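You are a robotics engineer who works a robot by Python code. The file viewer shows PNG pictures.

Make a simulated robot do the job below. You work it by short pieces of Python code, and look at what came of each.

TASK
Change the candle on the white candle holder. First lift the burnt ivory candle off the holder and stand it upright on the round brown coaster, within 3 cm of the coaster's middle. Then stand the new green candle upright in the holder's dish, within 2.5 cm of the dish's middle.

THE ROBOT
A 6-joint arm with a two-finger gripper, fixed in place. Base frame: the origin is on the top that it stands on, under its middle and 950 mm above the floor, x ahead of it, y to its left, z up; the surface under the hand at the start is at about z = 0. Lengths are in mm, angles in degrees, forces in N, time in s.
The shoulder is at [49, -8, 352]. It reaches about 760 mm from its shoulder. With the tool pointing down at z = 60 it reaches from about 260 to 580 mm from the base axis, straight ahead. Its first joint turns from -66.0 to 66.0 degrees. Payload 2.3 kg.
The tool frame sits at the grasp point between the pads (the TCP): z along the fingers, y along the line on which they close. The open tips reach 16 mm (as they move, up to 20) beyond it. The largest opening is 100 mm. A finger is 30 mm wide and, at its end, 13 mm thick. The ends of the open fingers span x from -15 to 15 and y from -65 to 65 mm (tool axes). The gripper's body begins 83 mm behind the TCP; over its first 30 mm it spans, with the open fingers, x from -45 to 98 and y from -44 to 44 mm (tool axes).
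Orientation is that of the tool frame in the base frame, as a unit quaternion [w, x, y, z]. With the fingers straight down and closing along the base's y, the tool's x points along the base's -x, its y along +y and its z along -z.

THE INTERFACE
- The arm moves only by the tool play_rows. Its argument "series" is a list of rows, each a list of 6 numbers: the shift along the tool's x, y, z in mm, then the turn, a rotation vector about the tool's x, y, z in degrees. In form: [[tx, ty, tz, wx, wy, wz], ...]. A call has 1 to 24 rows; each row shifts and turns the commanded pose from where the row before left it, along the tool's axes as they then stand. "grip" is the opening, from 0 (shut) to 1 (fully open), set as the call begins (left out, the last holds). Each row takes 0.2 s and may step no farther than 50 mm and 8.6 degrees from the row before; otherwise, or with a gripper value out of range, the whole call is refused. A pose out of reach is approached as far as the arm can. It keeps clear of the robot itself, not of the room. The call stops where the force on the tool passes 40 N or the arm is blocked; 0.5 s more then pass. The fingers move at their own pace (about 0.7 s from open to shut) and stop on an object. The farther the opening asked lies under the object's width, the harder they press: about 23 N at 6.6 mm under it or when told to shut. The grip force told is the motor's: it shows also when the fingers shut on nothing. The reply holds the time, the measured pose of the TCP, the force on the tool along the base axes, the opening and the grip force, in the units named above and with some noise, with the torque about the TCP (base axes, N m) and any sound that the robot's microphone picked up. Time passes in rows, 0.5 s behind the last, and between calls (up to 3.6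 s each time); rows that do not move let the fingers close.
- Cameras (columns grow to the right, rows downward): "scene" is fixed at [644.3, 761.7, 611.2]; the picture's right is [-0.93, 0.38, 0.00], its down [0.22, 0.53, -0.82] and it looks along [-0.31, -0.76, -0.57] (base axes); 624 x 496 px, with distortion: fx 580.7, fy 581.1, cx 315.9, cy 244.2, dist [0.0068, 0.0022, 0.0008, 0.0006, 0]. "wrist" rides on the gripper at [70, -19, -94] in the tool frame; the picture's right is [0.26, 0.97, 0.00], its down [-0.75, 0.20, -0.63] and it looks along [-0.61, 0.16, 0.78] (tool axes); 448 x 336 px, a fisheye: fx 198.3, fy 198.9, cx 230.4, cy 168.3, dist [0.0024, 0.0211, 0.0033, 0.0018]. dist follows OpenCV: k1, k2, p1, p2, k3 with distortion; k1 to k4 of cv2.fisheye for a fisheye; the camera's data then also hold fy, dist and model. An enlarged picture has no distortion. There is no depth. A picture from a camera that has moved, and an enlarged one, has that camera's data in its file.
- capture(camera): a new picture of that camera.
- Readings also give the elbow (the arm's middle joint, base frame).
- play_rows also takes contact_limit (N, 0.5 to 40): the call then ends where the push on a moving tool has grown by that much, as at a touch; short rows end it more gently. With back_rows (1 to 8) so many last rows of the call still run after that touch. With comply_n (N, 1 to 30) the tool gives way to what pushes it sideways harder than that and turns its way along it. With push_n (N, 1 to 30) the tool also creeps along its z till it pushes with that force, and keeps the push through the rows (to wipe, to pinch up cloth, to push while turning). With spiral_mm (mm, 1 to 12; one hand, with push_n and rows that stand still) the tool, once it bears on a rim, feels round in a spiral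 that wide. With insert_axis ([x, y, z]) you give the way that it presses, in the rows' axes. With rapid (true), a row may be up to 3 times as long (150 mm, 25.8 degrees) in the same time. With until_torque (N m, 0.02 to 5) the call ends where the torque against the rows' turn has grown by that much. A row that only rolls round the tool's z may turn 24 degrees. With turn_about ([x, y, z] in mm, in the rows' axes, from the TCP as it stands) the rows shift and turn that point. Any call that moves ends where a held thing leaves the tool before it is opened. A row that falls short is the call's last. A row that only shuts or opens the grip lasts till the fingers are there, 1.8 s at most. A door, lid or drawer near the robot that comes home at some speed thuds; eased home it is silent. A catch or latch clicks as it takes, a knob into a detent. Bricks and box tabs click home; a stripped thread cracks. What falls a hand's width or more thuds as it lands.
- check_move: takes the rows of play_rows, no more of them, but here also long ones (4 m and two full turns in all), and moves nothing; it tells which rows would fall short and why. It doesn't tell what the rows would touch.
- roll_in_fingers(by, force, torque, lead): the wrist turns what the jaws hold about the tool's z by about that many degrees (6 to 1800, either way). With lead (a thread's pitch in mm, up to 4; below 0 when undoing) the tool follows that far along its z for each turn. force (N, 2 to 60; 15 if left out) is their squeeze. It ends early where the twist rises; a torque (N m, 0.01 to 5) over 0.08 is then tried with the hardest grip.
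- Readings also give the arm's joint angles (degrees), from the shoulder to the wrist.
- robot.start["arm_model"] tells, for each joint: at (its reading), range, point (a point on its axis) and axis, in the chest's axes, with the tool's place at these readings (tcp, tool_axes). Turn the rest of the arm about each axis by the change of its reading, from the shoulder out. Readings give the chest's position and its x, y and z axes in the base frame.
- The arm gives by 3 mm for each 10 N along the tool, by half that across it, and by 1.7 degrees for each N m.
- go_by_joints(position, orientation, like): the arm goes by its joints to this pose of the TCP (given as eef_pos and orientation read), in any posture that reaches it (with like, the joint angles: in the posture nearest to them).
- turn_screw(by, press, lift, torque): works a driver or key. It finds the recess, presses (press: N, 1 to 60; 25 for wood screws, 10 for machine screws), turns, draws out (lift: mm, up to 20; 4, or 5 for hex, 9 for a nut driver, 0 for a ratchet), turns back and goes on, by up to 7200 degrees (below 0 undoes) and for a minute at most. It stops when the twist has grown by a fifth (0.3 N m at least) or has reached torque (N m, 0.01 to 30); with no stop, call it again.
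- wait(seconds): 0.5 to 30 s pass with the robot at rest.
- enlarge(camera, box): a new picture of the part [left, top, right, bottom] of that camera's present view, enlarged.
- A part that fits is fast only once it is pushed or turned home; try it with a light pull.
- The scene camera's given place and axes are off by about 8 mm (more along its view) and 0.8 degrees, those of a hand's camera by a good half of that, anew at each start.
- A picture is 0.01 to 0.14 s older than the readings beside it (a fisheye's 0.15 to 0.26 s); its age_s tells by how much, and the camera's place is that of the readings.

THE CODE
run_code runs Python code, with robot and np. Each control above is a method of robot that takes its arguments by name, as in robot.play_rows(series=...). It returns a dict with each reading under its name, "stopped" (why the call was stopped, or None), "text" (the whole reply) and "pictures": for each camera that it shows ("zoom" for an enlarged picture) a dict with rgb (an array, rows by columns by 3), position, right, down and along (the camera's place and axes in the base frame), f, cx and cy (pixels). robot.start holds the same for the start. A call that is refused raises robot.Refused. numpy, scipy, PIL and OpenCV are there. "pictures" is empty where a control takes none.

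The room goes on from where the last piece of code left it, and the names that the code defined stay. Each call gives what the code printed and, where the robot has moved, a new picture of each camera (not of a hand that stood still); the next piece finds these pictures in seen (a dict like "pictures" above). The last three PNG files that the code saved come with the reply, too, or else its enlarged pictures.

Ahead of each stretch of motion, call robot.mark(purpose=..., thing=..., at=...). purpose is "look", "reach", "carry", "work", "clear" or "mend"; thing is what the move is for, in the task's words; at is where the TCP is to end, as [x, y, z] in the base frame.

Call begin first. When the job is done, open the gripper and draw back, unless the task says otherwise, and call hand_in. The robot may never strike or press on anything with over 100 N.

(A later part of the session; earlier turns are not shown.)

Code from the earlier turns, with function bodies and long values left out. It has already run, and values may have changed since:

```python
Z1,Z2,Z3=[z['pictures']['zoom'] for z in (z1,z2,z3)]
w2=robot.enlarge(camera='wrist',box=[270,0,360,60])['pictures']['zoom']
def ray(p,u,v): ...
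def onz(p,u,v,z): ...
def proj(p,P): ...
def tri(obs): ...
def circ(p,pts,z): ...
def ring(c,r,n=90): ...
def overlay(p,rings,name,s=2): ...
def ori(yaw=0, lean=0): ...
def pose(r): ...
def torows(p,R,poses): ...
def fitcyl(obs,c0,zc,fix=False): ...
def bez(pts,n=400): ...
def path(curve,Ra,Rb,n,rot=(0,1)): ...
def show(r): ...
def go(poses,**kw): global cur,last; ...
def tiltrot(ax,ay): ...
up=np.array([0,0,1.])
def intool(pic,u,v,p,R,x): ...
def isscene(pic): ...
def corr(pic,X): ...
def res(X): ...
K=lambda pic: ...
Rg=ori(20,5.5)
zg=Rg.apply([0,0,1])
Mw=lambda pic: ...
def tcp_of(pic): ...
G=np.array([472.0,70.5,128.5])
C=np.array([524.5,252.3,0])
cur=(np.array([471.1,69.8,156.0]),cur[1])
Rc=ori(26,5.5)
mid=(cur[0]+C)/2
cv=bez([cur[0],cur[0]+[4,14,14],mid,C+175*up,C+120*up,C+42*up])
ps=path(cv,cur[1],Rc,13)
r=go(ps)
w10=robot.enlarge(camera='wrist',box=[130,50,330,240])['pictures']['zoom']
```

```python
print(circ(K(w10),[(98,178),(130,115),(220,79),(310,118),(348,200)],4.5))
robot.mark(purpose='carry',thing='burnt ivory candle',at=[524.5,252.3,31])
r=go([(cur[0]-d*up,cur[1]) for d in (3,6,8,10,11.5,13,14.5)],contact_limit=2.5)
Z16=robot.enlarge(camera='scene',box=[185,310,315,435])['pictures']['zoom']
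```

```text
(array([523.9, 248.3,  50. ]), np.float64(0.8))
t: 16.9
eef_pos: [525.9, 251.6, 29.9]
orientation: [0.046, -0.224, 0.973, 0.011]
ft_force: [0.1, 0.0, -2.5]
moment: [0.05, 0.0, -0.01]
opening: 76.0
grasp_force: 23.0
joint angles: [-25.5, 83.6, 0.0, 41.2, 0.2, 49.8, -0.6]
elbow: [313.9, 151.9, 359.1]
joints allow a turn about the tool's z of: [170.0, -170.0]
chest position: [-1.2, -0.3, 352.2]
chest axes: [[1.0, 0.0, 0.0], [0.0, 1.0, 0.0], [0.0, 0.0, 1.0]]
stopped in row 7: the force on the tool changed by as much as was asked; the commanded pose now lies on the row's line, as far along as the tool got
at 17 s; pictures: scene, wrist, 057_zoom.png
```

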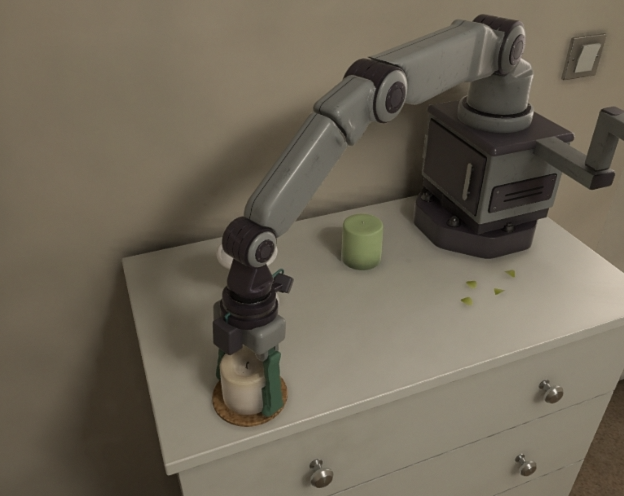

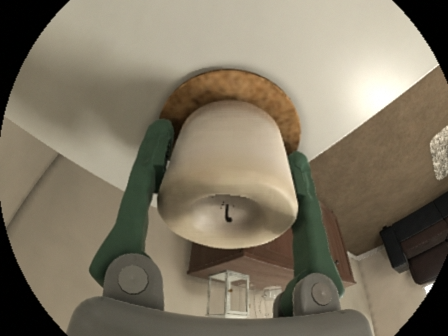

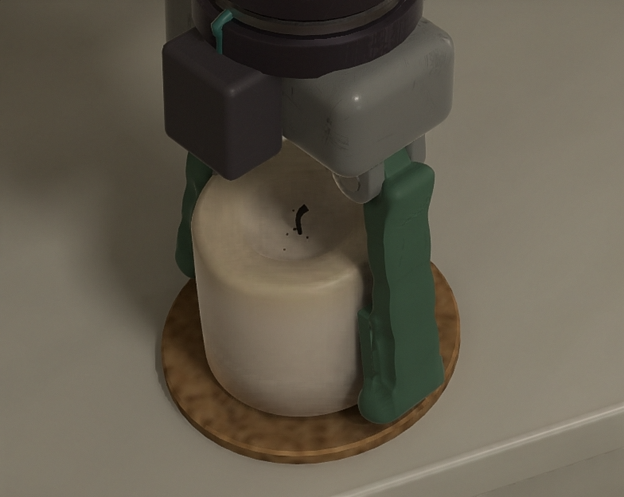

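```python
cur=(np.array([525.6,251.6,29.9]),Rc)
zc=Rc.apply([0,0,1])
Rgr=ori(8,-7);zgr=Rgr.apply([0,0,1])
GG=np.array([250.0,25.3,39.]);pre=GG-zgr*74
a=cur[0]-zc*62
cv=np.vstack([bez([cur[0],a],60)[:-1],bez([a,a-zc*70,[430,200,175],[300,75,170],pre-zgr*40,pre])])
ps=path(cv,Rc,Rgr,18,rot=(0.14,0.85))
print(np.array([p for p,_ in ps]).round(0))
print(robot.check_move(series=torows(*cur,ps+[(GG,Rgr)]))['text'])
robot.mark(purpose='clear',thing='burnt ivory candle',at=a.round(0).tolist())
last=robot.play_rows(series=[[0]*6],grip=1.0);show(last)
if last['opening']>95:
    robot.mark(purpose='reach',thing='new green candle',at=GG.tolist())
    r=go(ps)
    Z17=robot.enlarge(camera='scene',box=[310,170,420,285])['pictures']['zoom']
    w11=robot.enlarge(camera='wrist',box=[160,50,310,190])['pictures']['zoom']
    Z18=robot.enlarge(camera='scene',box=[200,225,300,330])['pictures']['zoom']
```

```text
[[525. 251.  33.]
 [524. 251.  44.]
 [523. 250.  60.]
 [521. 249.  83.]
 [516. 247. 110.]
 [498. 235. 134.]
 [471. 217. 149.]
 [442. 194. 157.]
 [411. 169. 162.]
 [381. 144. 163.]
 [353. 118. 162.]
 [327.  94. 159.]
 [304.  71. 154.]
 [285.  52. 147.]
 [271.  38. 137.]
 [262.  29. 125.]
 [259.  27. 116.]
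 [259.  27. 112.]]
every row is in reach
t: 17.7
eef_pos: [526.0, 251.6, 30.0]
orientation: [0.046, -0.224, 0.973, 0.011]
ft_force: [0.3, -0.7, -0.4]
mean force: [0.12, 0.37, -0.47]
moment: [0.01, 0.03, 0.0]
opening: 99.8
grasp_force: 0.0
joint angles: [-25.5, 83.6, 0.0, 41.2, 0.2, 49.8, -0.6]
elbow: [313.9, 151.9, 359.1]
joints allow a turn about the tool's z of: [170.0, -170.0]
chest position: [-1.2, -0.3, 352.2]
chest axes: [[1.0, 0.0, 0.0], [0.0, 1.0, 0.0], [0.0, 0.0, 1.0]]
t: 21.7
eef_pos: [259.2, 26.3, 112.9]
orientation: [-0.062, -0.069, 0.996, -0.003]
ft_force: [0.4, 0.5, -0.9]
moment: [0.05, 0.0, 0.02]
opening: 99.8
grasp_force: 0.1
joint angles: [-5.7, 38.9, 0.0, 140.1, -0.5, 8.1, -1.7]
elbow: [254.6, 24.1, 567.5]
joints allow a turn about the tool's z of: [170.0, -170.0]
chest position: [-1.2, -0.3, 352.2]
chest axes: [[1.0, 0.0, 0.0], [0.0, 1.0, 0.0], [0.0, 0.0, 1.0]]
at 22 s; pictures: scene, wrist, 063_zoom.png, 064_zoom.png, 065_zoom.png
```

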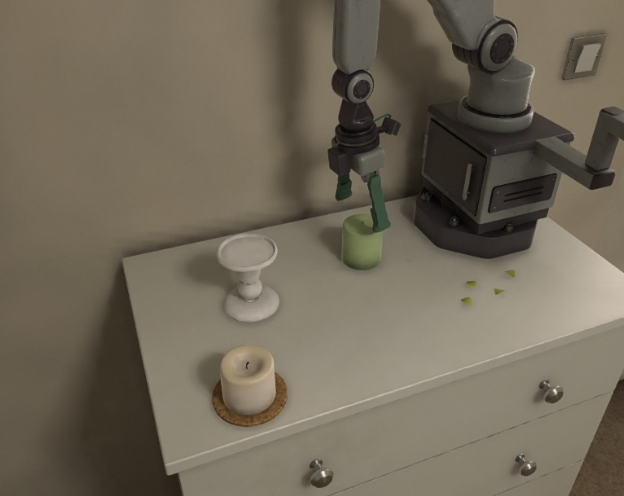

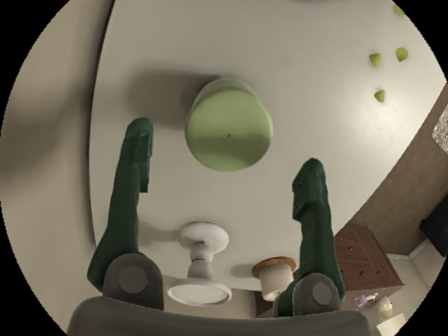

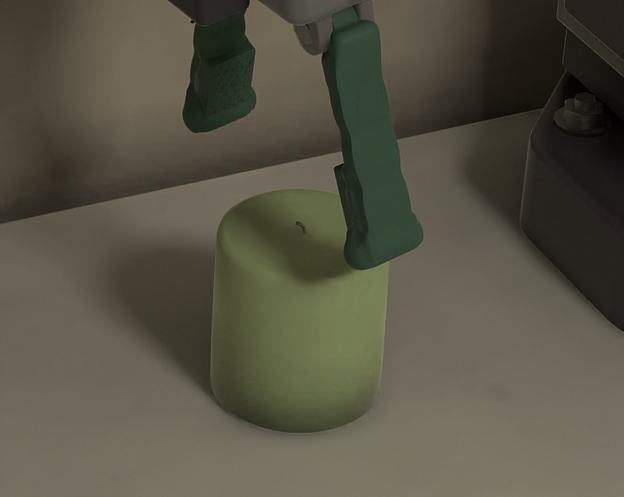

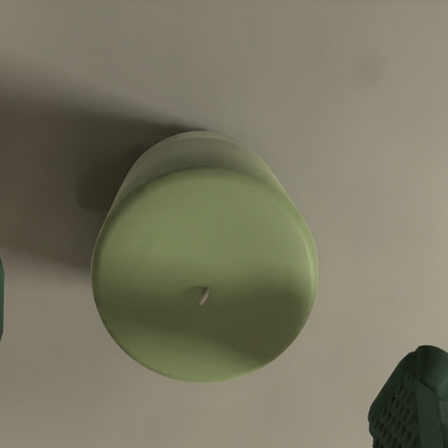

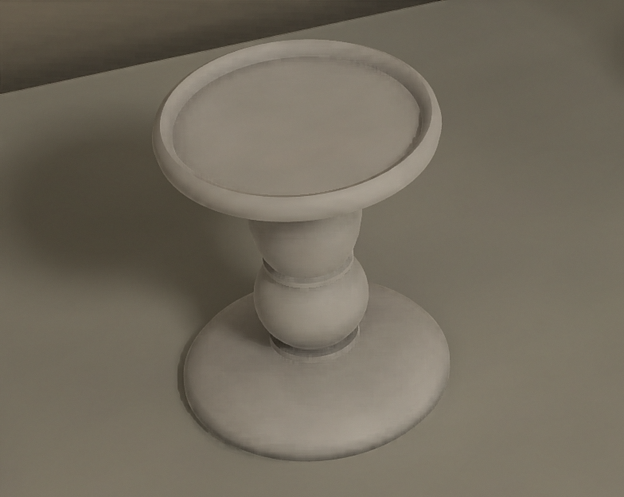

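```python
print(tri([(K(Z2),302,160),(K(w2),224,136),(K(w11),206.5,289)]))
ob=[(K(Z2),189,180),(K(Z2),182,340),(K(Z2),411,180),(K(Z2),401,345),(K(w11),124,181),(K(w11),102,228),(K(w11),273,172),(K(w11),300,214)]
print(fitcyl(ob,(251,26),58,True))
print('top',[circ(K(w11),[(92,275),(115,343),(200,381),(290,345),(318,275)],z) for z in (68,71,74)])
print('bottom',[circ(K(w11),[(135,164),(160,141),(200,131),(240,144),(262,160)],z) for z in (0,3)])
for z in (104,107):print('rim',z,circ(K(Z18),[(160,125),(200,67),(310,40),(400,60),(432,105),(400,163),(290,196),(195,177)],z))
w12=robot.enlarge(camera='wrist',box=[155,210,245,315])['pictures']['zoom']
```

```text
(array([251.6,  25. ,  73.7]), [0.8, 0.9, 1.5])
(array([250.2,  23. ,  34.5]), array([0., 0.]), array([-0. , -0. ,  0. ,  1.7,  0.4, -0.3, -0.4, -1.4]))
top [(array([254.2,  24.3,  35.8]), np.float64(0.4)), (array([253.1,  23.7,  35.1]), np.float64(0.4)), (array([252. ,  23.2,  34.3]), np.float64(0.4))]
bottom [(array([252.1,  22.9,  35. ]), np.float64(0.5)), (array([251.4,  22.6,  34.5]), np.float64(0.5))]
rim 104 (array([468.5,  66.9,  43.3]), np.float64(0.8))
rim 107 (array([469.5,  71. ,  43. ]), np.float64(0.8))
at 22 s; pictures: 067_zoom.png
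```

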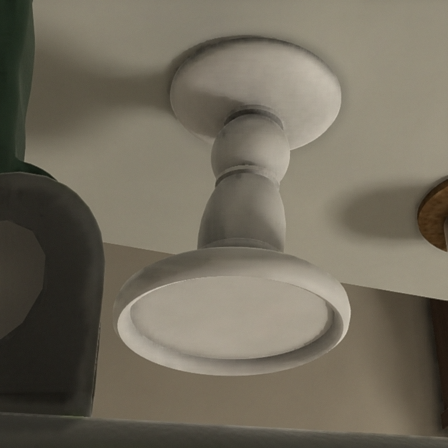

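```python
print(tcp_of(w11)[0])
GG=np.array([249.8,24.0,39.])
robot.mark(purpose='reach',thing='new green candle',at=GG.tolist())
r=go(path(bez([cur[0],GG-zgr*40,GG]),cur[1],Rgr,6))
if not r['stopped'] and np.linalg.norm(r['ft_force'])<4:
    last=robot.play_rows(series=[[0]*6],grip=0.55);show(last)
Z19=robot.enlarge(camera='scene',box=[310,170,420,285])['pictures']['zoom']
w13=robot.enlarge(camera='wrist',box=[130,70,330,260])['pictures']['zoom']
```

```text
[259.7  25.3 113. ]
t: 23.3
eef_pos: [250.0, 24.8, 39.7]
orientation: [-0.062, -0.069, 0.996, -0.003]
ft_force: [0.1, 0.0, -0.6]
moment: [-0.04, -0.02, 0.03]
opening: 99.8
grasp_force: 0.0
joint angles: [-5.4, 56.8, 0.0, 137.5, 1.0, -7.2, -3.5]
elbow: [311.8, 31.9, 492.0]
joints allow a turn about the tool's z of: [180.0, -170.0]
chest position: [-1.2, -0.3, 352.2]
chest axes: [[1.0, 0.0, 0.0], [0.0, 1.0, 0.0], [0.0, 0.0, 1.0]]
t: 24.1
eef_pos: [249.9, 24.8, 39.9]
orientation: [-0.062, -0.069, 0.996, -0.003]
ft_force: [0.4, 0.2, 0.3]
mean force: [0.01, -0.03, 0.25]
moment: [0.0, -0.01, 0.01]
opening: 76.1
grasp_force: 23.3
joint angles: [-5.5, 56.8, 0.0, 137.5, 1.1, -7.2, -3.6]
elbow: [311.8, 31.9, 492.0]
joints allow a turn about the tool's z of: [180.0, -170.0]
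chest position: [-1.2, -0.3, 352.2]
chest axes: [[1.0, 0.0, 0.0], [0.0, 1.0, 0.0], [0.0, 0.0, 1.0]]
at 24 s; pictures: scene, wrist, 071_zoom.png, 072_zoom.png
```

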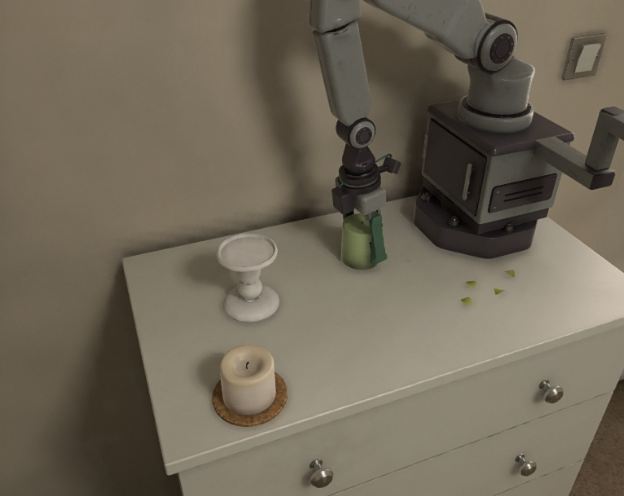

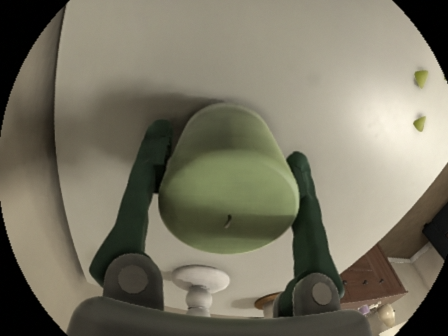

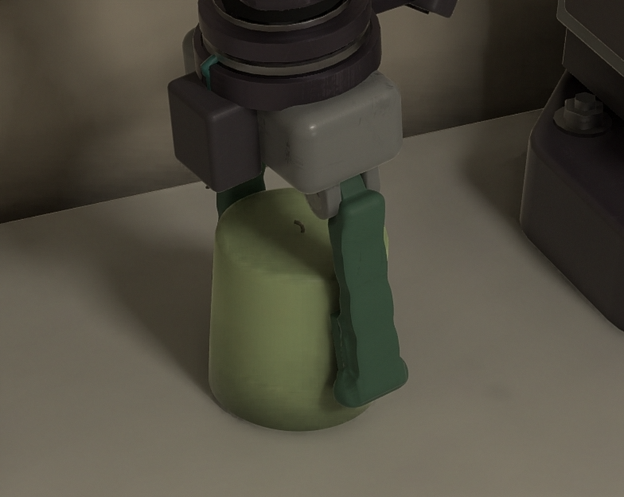

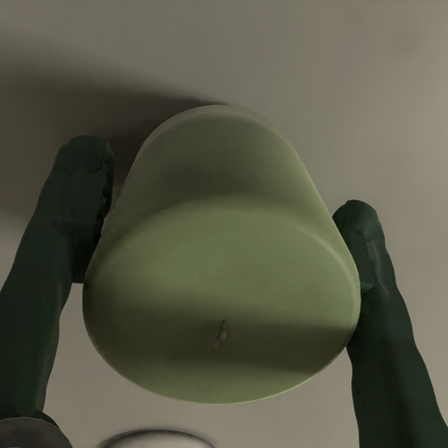

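```python
D=np.array([467.6,69.3,0])
cv=bez([cur[0],cur[0]+75*up,[275,29,185],[380,51,205],D+205*up,D+156*up])
ps=path(cv,Rgr,Rgr,15)
print(np.array([p for p,_ in ps]).round(0))
robot.mark(purpose='carry',thing='new green candle',at=[467.6,69.3,141])
r=go(ps)
Z20=robot.enlarge(camera='scene',box=[195,170,305,290])['pictures']['zoom']
w14=robot.enlarge(camera='wrist',box=[130,70,330,260])['pictures']['zoom']
w15=robot.enlarge(camera='wrist',box=[160,50,300,180])['pictures']['zoom']
```

```text
[[250.  24.  43.]
 [250.  24.  53.]
 [252.  24.  70.]
 [257.  25.  93.]
 [268.  28. 118.]
 [286.  31. 143.]
 [312.  37. 164.]
 [342.  43. 179.]
 [374.  50. 188.]
 [404.  56. 191.]
 [431.  62. 189.]
 [452.  66. 181.]
 [464.  69. 170.]
 [467.  69. 160.]
 [468.  69. 156.]]
t: 27.6
eef_pos: [467.8, 68.8, 155.1]
orientation: [-0.062, -0.069, 0.996, -0.003]
ft_force: [0.1, 0.2, -2.8]
moment: [0.01, 0.0, 0.02]
opening: 76.1
grasp_force: 22.9
joint angles: [-8.2, 52.7, 0.0, 79.5, 0.3, 54.9, 0.1]
elbow: [300.3, 46.5, 508.3]
joints allow a turn about the tool's z of: [170.0, -170.0]
chest position: [-1.2, -0.3, 352.2]
chest axes: [[1.0, 0.0, 0.0], [0.0, 1.0, 0.0], [0.0, 0.0, 1.0]]
at 28 s; pictures: scene, wrist, 076_zoom.png, 077_zoom.png, 078_zoom.png
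```

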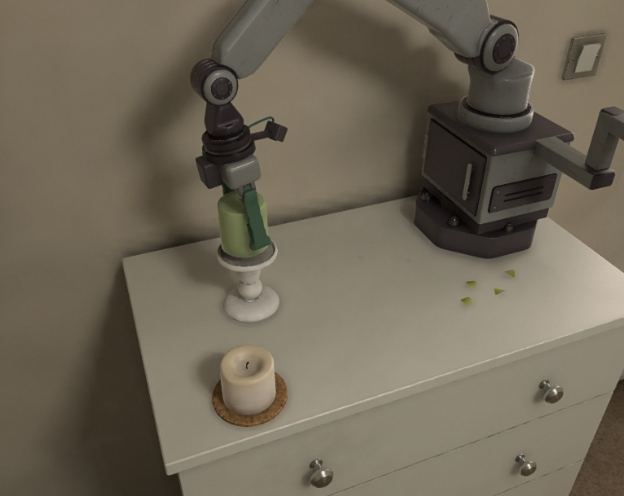

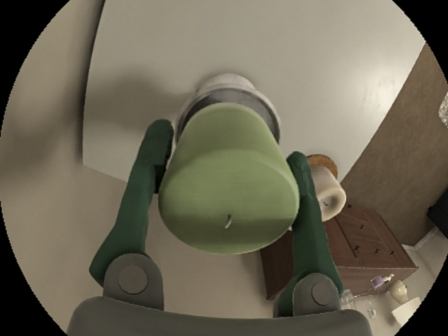

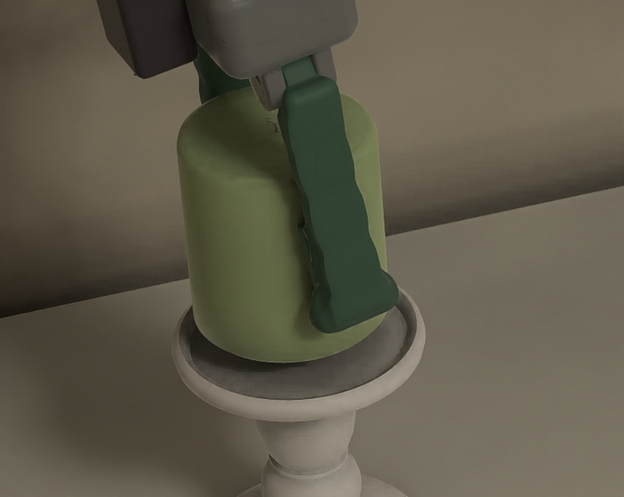

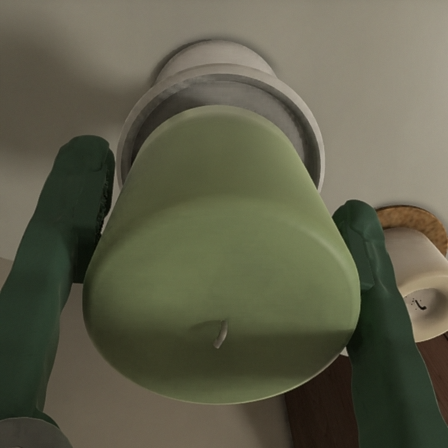

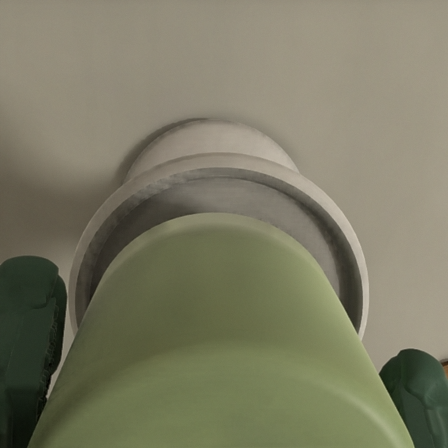

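```python
ob=[(K(Z20),178,165),(K(Z20),192,300),(K(Z20),379,140),(K(Z20),386,255),(K(w15),95,292),(K(w15),46,408),(K(w15),330,285),(K(w15),385,390)]
print(fitcyl(ob,(469,69),117));print(fitcyl(ob,(469,69),117,True))
for z in (106,107.5):
    print('rim',z,circ(K(w15),[(76,305),(100,228),(150,183),(215,167),(290,187),(340,235),(363,305)],z),circ(K(Z20),[(181,335),(205,375),(290,398),(380,374),(417,325)],z))
for z in (116,118):
    print('base',z,circ(K(w15),[(112,262),(150,228),(210,212),(270,225),(310,255)],z),circ(K(Z20),[(197,322),(230,351),(290,362),(340,350),(372,330)],z))
```

```text
(array([470.4,  68.6,  35.4]), array([0.9, 0.5]), array([-0.5,  0.2, -0.8, -0.7,  0.3,  0.1,  0.8,  0.6]))
(array([471. ,  68.9,  35.4]), array([0., 0.]), array([-0.1, -0.2, -1.1, -0.5,  0.6, -0.1,  1.1,  0.4]))
rim 106 (array([468.8,  70.2,  43.8]), np.float64(0.7)) (array([468.7,  69. ,  42.7]), np.float64(0.3))
rim 107.5 (array([468.2,  69.9,  43.4]), np.float64(0.7)) (array([469.3,  71. ,  42.6]), np.float64(0.3))
base 116 (array([470.2,  68.7,  35.6]), np.float64(0.1)) (array([471.5,  69. ,  33.9]), np.float64(0.5))
base 118 (array([469.3,  68.3,  35.1]), np.float64(0.1)) (array([472.2,  71.8,  33.7]), np.float64(0.5))
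at 28 s; pictures: none, as the robot has not moved
```

```python
sh=np.array([-1.8,1.0,0]);c0=cur[0].copy()
robot.mark(purpose='carry',thing='new green candle',at=[466,70,141])
r=go([(c0+sh*min(1,d/6)-d*up,cur[1]) for d in (3,6,9,11,12.5,14,15.5,17)],contact_limit=2.5)
Z21=robot.enlarge(camera='scene',box=[195,185,305,330])['pictures']['zoom']
w16=robot.enlarge(camera='wrist',box=[160,50,300,180])['pictures']['zoom']
```

```text
t: 29.5
eef_pos: [465.8, 69.7, 143.3]
orientation: [-0.062, -0.069, 0.996, -0.003]
ft_force: [-1.2, 0.4, -3.2]
moment: [-0.02, -0.03, 0.04]
opening: 76.1
grasp_force: 23.2
joint angles: [-8.4, 53.9, 0.0, 80.4, 0.3, 52.8, 0.3]
elbow: [301.1, 44.6, 507.2]
joints allow a turn about the tool's z of: [170.0, -170.0]
chest position: [-1.2, -0.3, 352.2]
chest axes: [[1.0, 0.0, 0.0], [0.0, 1.0, 0.0], [0.0, 0.0, 1.0]]
stopped in row 7: the force on the tool changed by as much as was asked; the commanded pose now lies on the row's line, as far along as the tool got
at 30 s; pictures: scene, wrist, 082_zoom.png, 083_zoom.png
```

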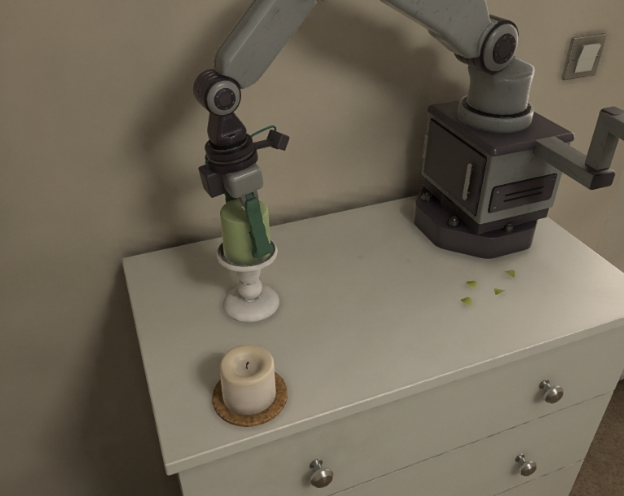

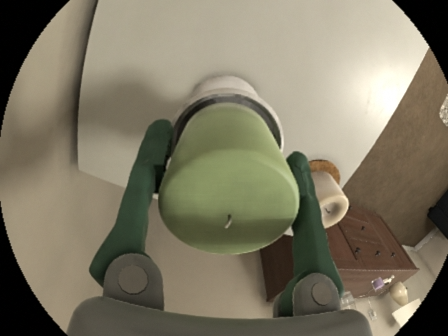

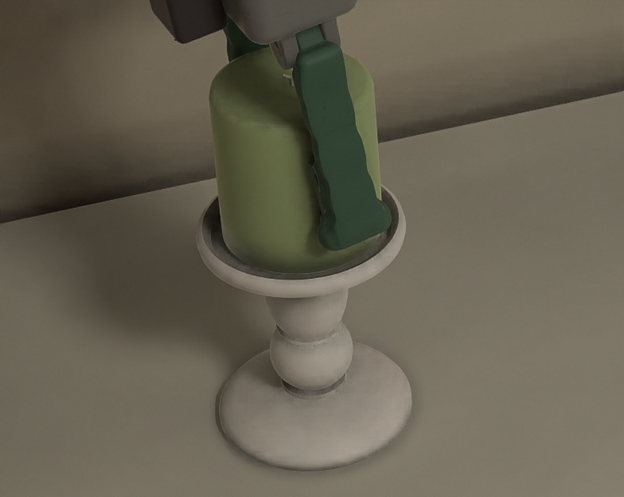

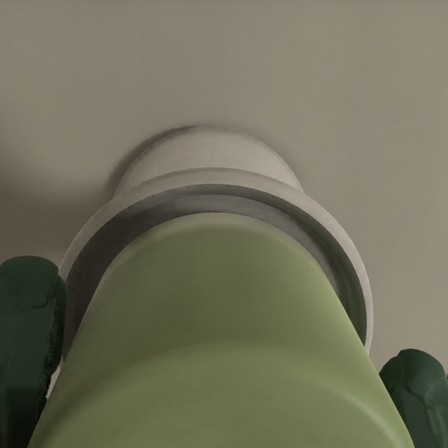

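```python
cur=(cur[0],Rgr)
end=cur[0]+np.array([5,0,125.])
robot.mark(purpose='clear',thing='new green candle',at=end.round(0).tolist())
last=robot.play_rows(series=[[0]*6],grip=1.0);show(last)
if last['opening']>95:
    r=go(path(bez([cur[0],cur[0]-zgr*55,end]),Rgr,Rgr,7))
Z22=robot.enlarge(camera='scene',box=[195,180,305,330])['pictures']['zoom']
Z23=robot.enlarge(camera='scene',box=[195,335,305,435])['pictures']['zoom']
w17=robot.enlarge(camera='wrist',box=[170,70,340,210])['pictures']['zoom']
```

```text
t: 30.1
eef_pos: [465.9, 69.7, 143.4]
orientation: [-0.062, -0.069, 0.996, -0.003]
ft_force: [0.1, 0.0, -0.5]
mean force: [0.14, 0.25, -0.54]
moment: [0.03, -0.02, -0.03]
opening: 99.3
grasp_force: 0.1
joint angles: [-8.4, 53.9, 0.0, 80.4, 0.3, 52.8, 0.3]
elbow: [301.1, 44.6, 507.2]
joints allow a turn about the tool's z of: [170.0, -170.0]
chest position: [-1.2, -0.3, 352.2]
chest axes: [[1.0, 0.0, 0.0], [0.0, 1.0, 0.0], [0.0, 0.0, 1.0]]
t: 32.0
eef_pos: [472.3, 69.6, 266.6]
orientation: [-0.062, -0.069, 0.996, -0.003]
ft_force: [-0.1, 0.0, 0.1]
moment: [0.0, 0.0, 0.02]
opening: 99.3
grasp_force: 0.0
joint angles: [-8.2, 42.8, 0.0, 71.0, 0.2, 73.3, 0.2]
elbow: [269.1, 38.6, 553.5]
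joints allow a turn about the tool's z of: [170.0, -170.0]
chest position: [-1.2, -0.3, 352.2]
chest axes: [[1.0, 0.0, 0.0], [0.0, 1.0, 0.0], [0.0, 0.0, 1.0]]
at 32 s; pictures: scene, wrist, 088_zoom.png, 089_zoom.png, 090_zoom.png
```

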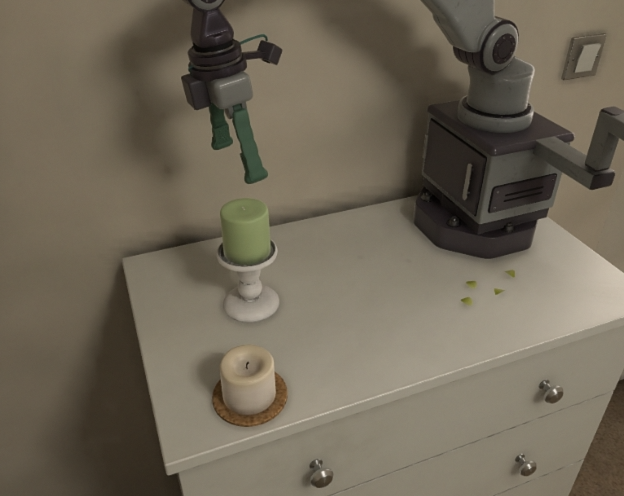

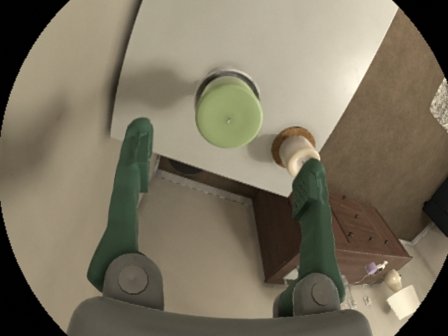

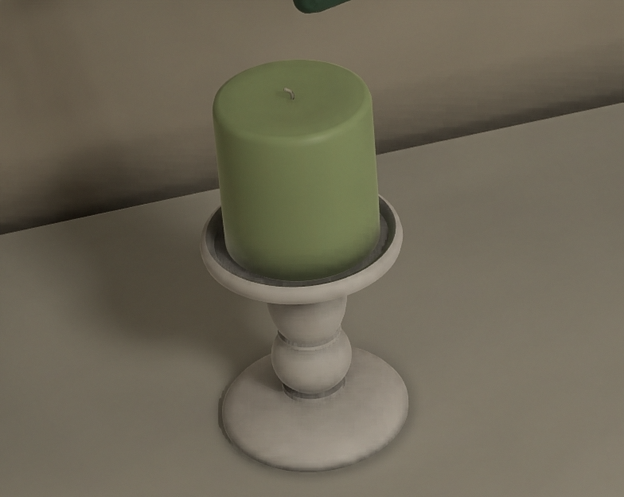

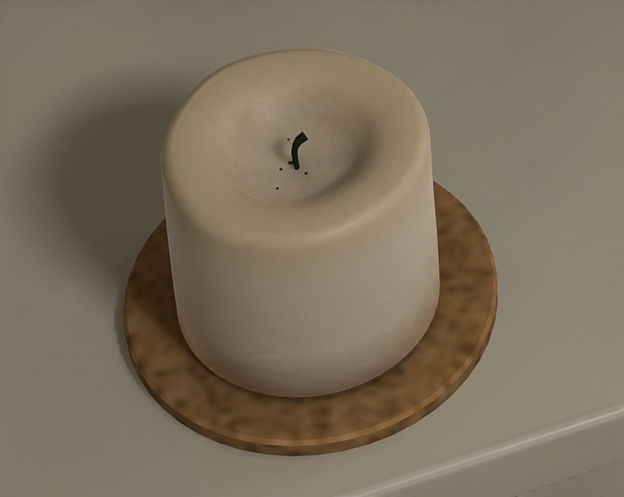

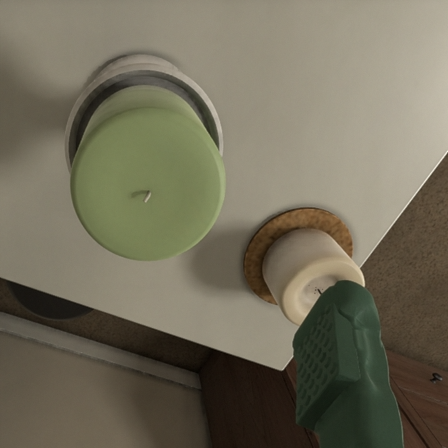

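```python
print('green wick',tri([(K(Z22),293,100),(K(w17),149,192)]),'dish',circ(K(Z22),[(207,236),(230,272),(300,286),(370,265),(396,222)],106.5))
print('ivory wick',tri([(K(Z23),296,168),(K(w17),318,290)]),'coaster',circ(K(Z23),[(125,310),(170,402),(290,446),(440,393),(497,285),(465,210)],4.5))
```

```text
green wick (array([468.1,  69.8, 174.7]), [0.7, 0.7]) dish (array([469.2,  70.3,  42.8]), np.float64(0.5))
ivory wick (array([525.7, 253.2,  53.7]), [0.7, 0.7]) coaster (array([524.8, 252.3,  49.6]), np.float64(0.4))
at 32 s; pictures: none, as the robot has not moved
```

Request:
hand_in()

```text
Handed in.
```

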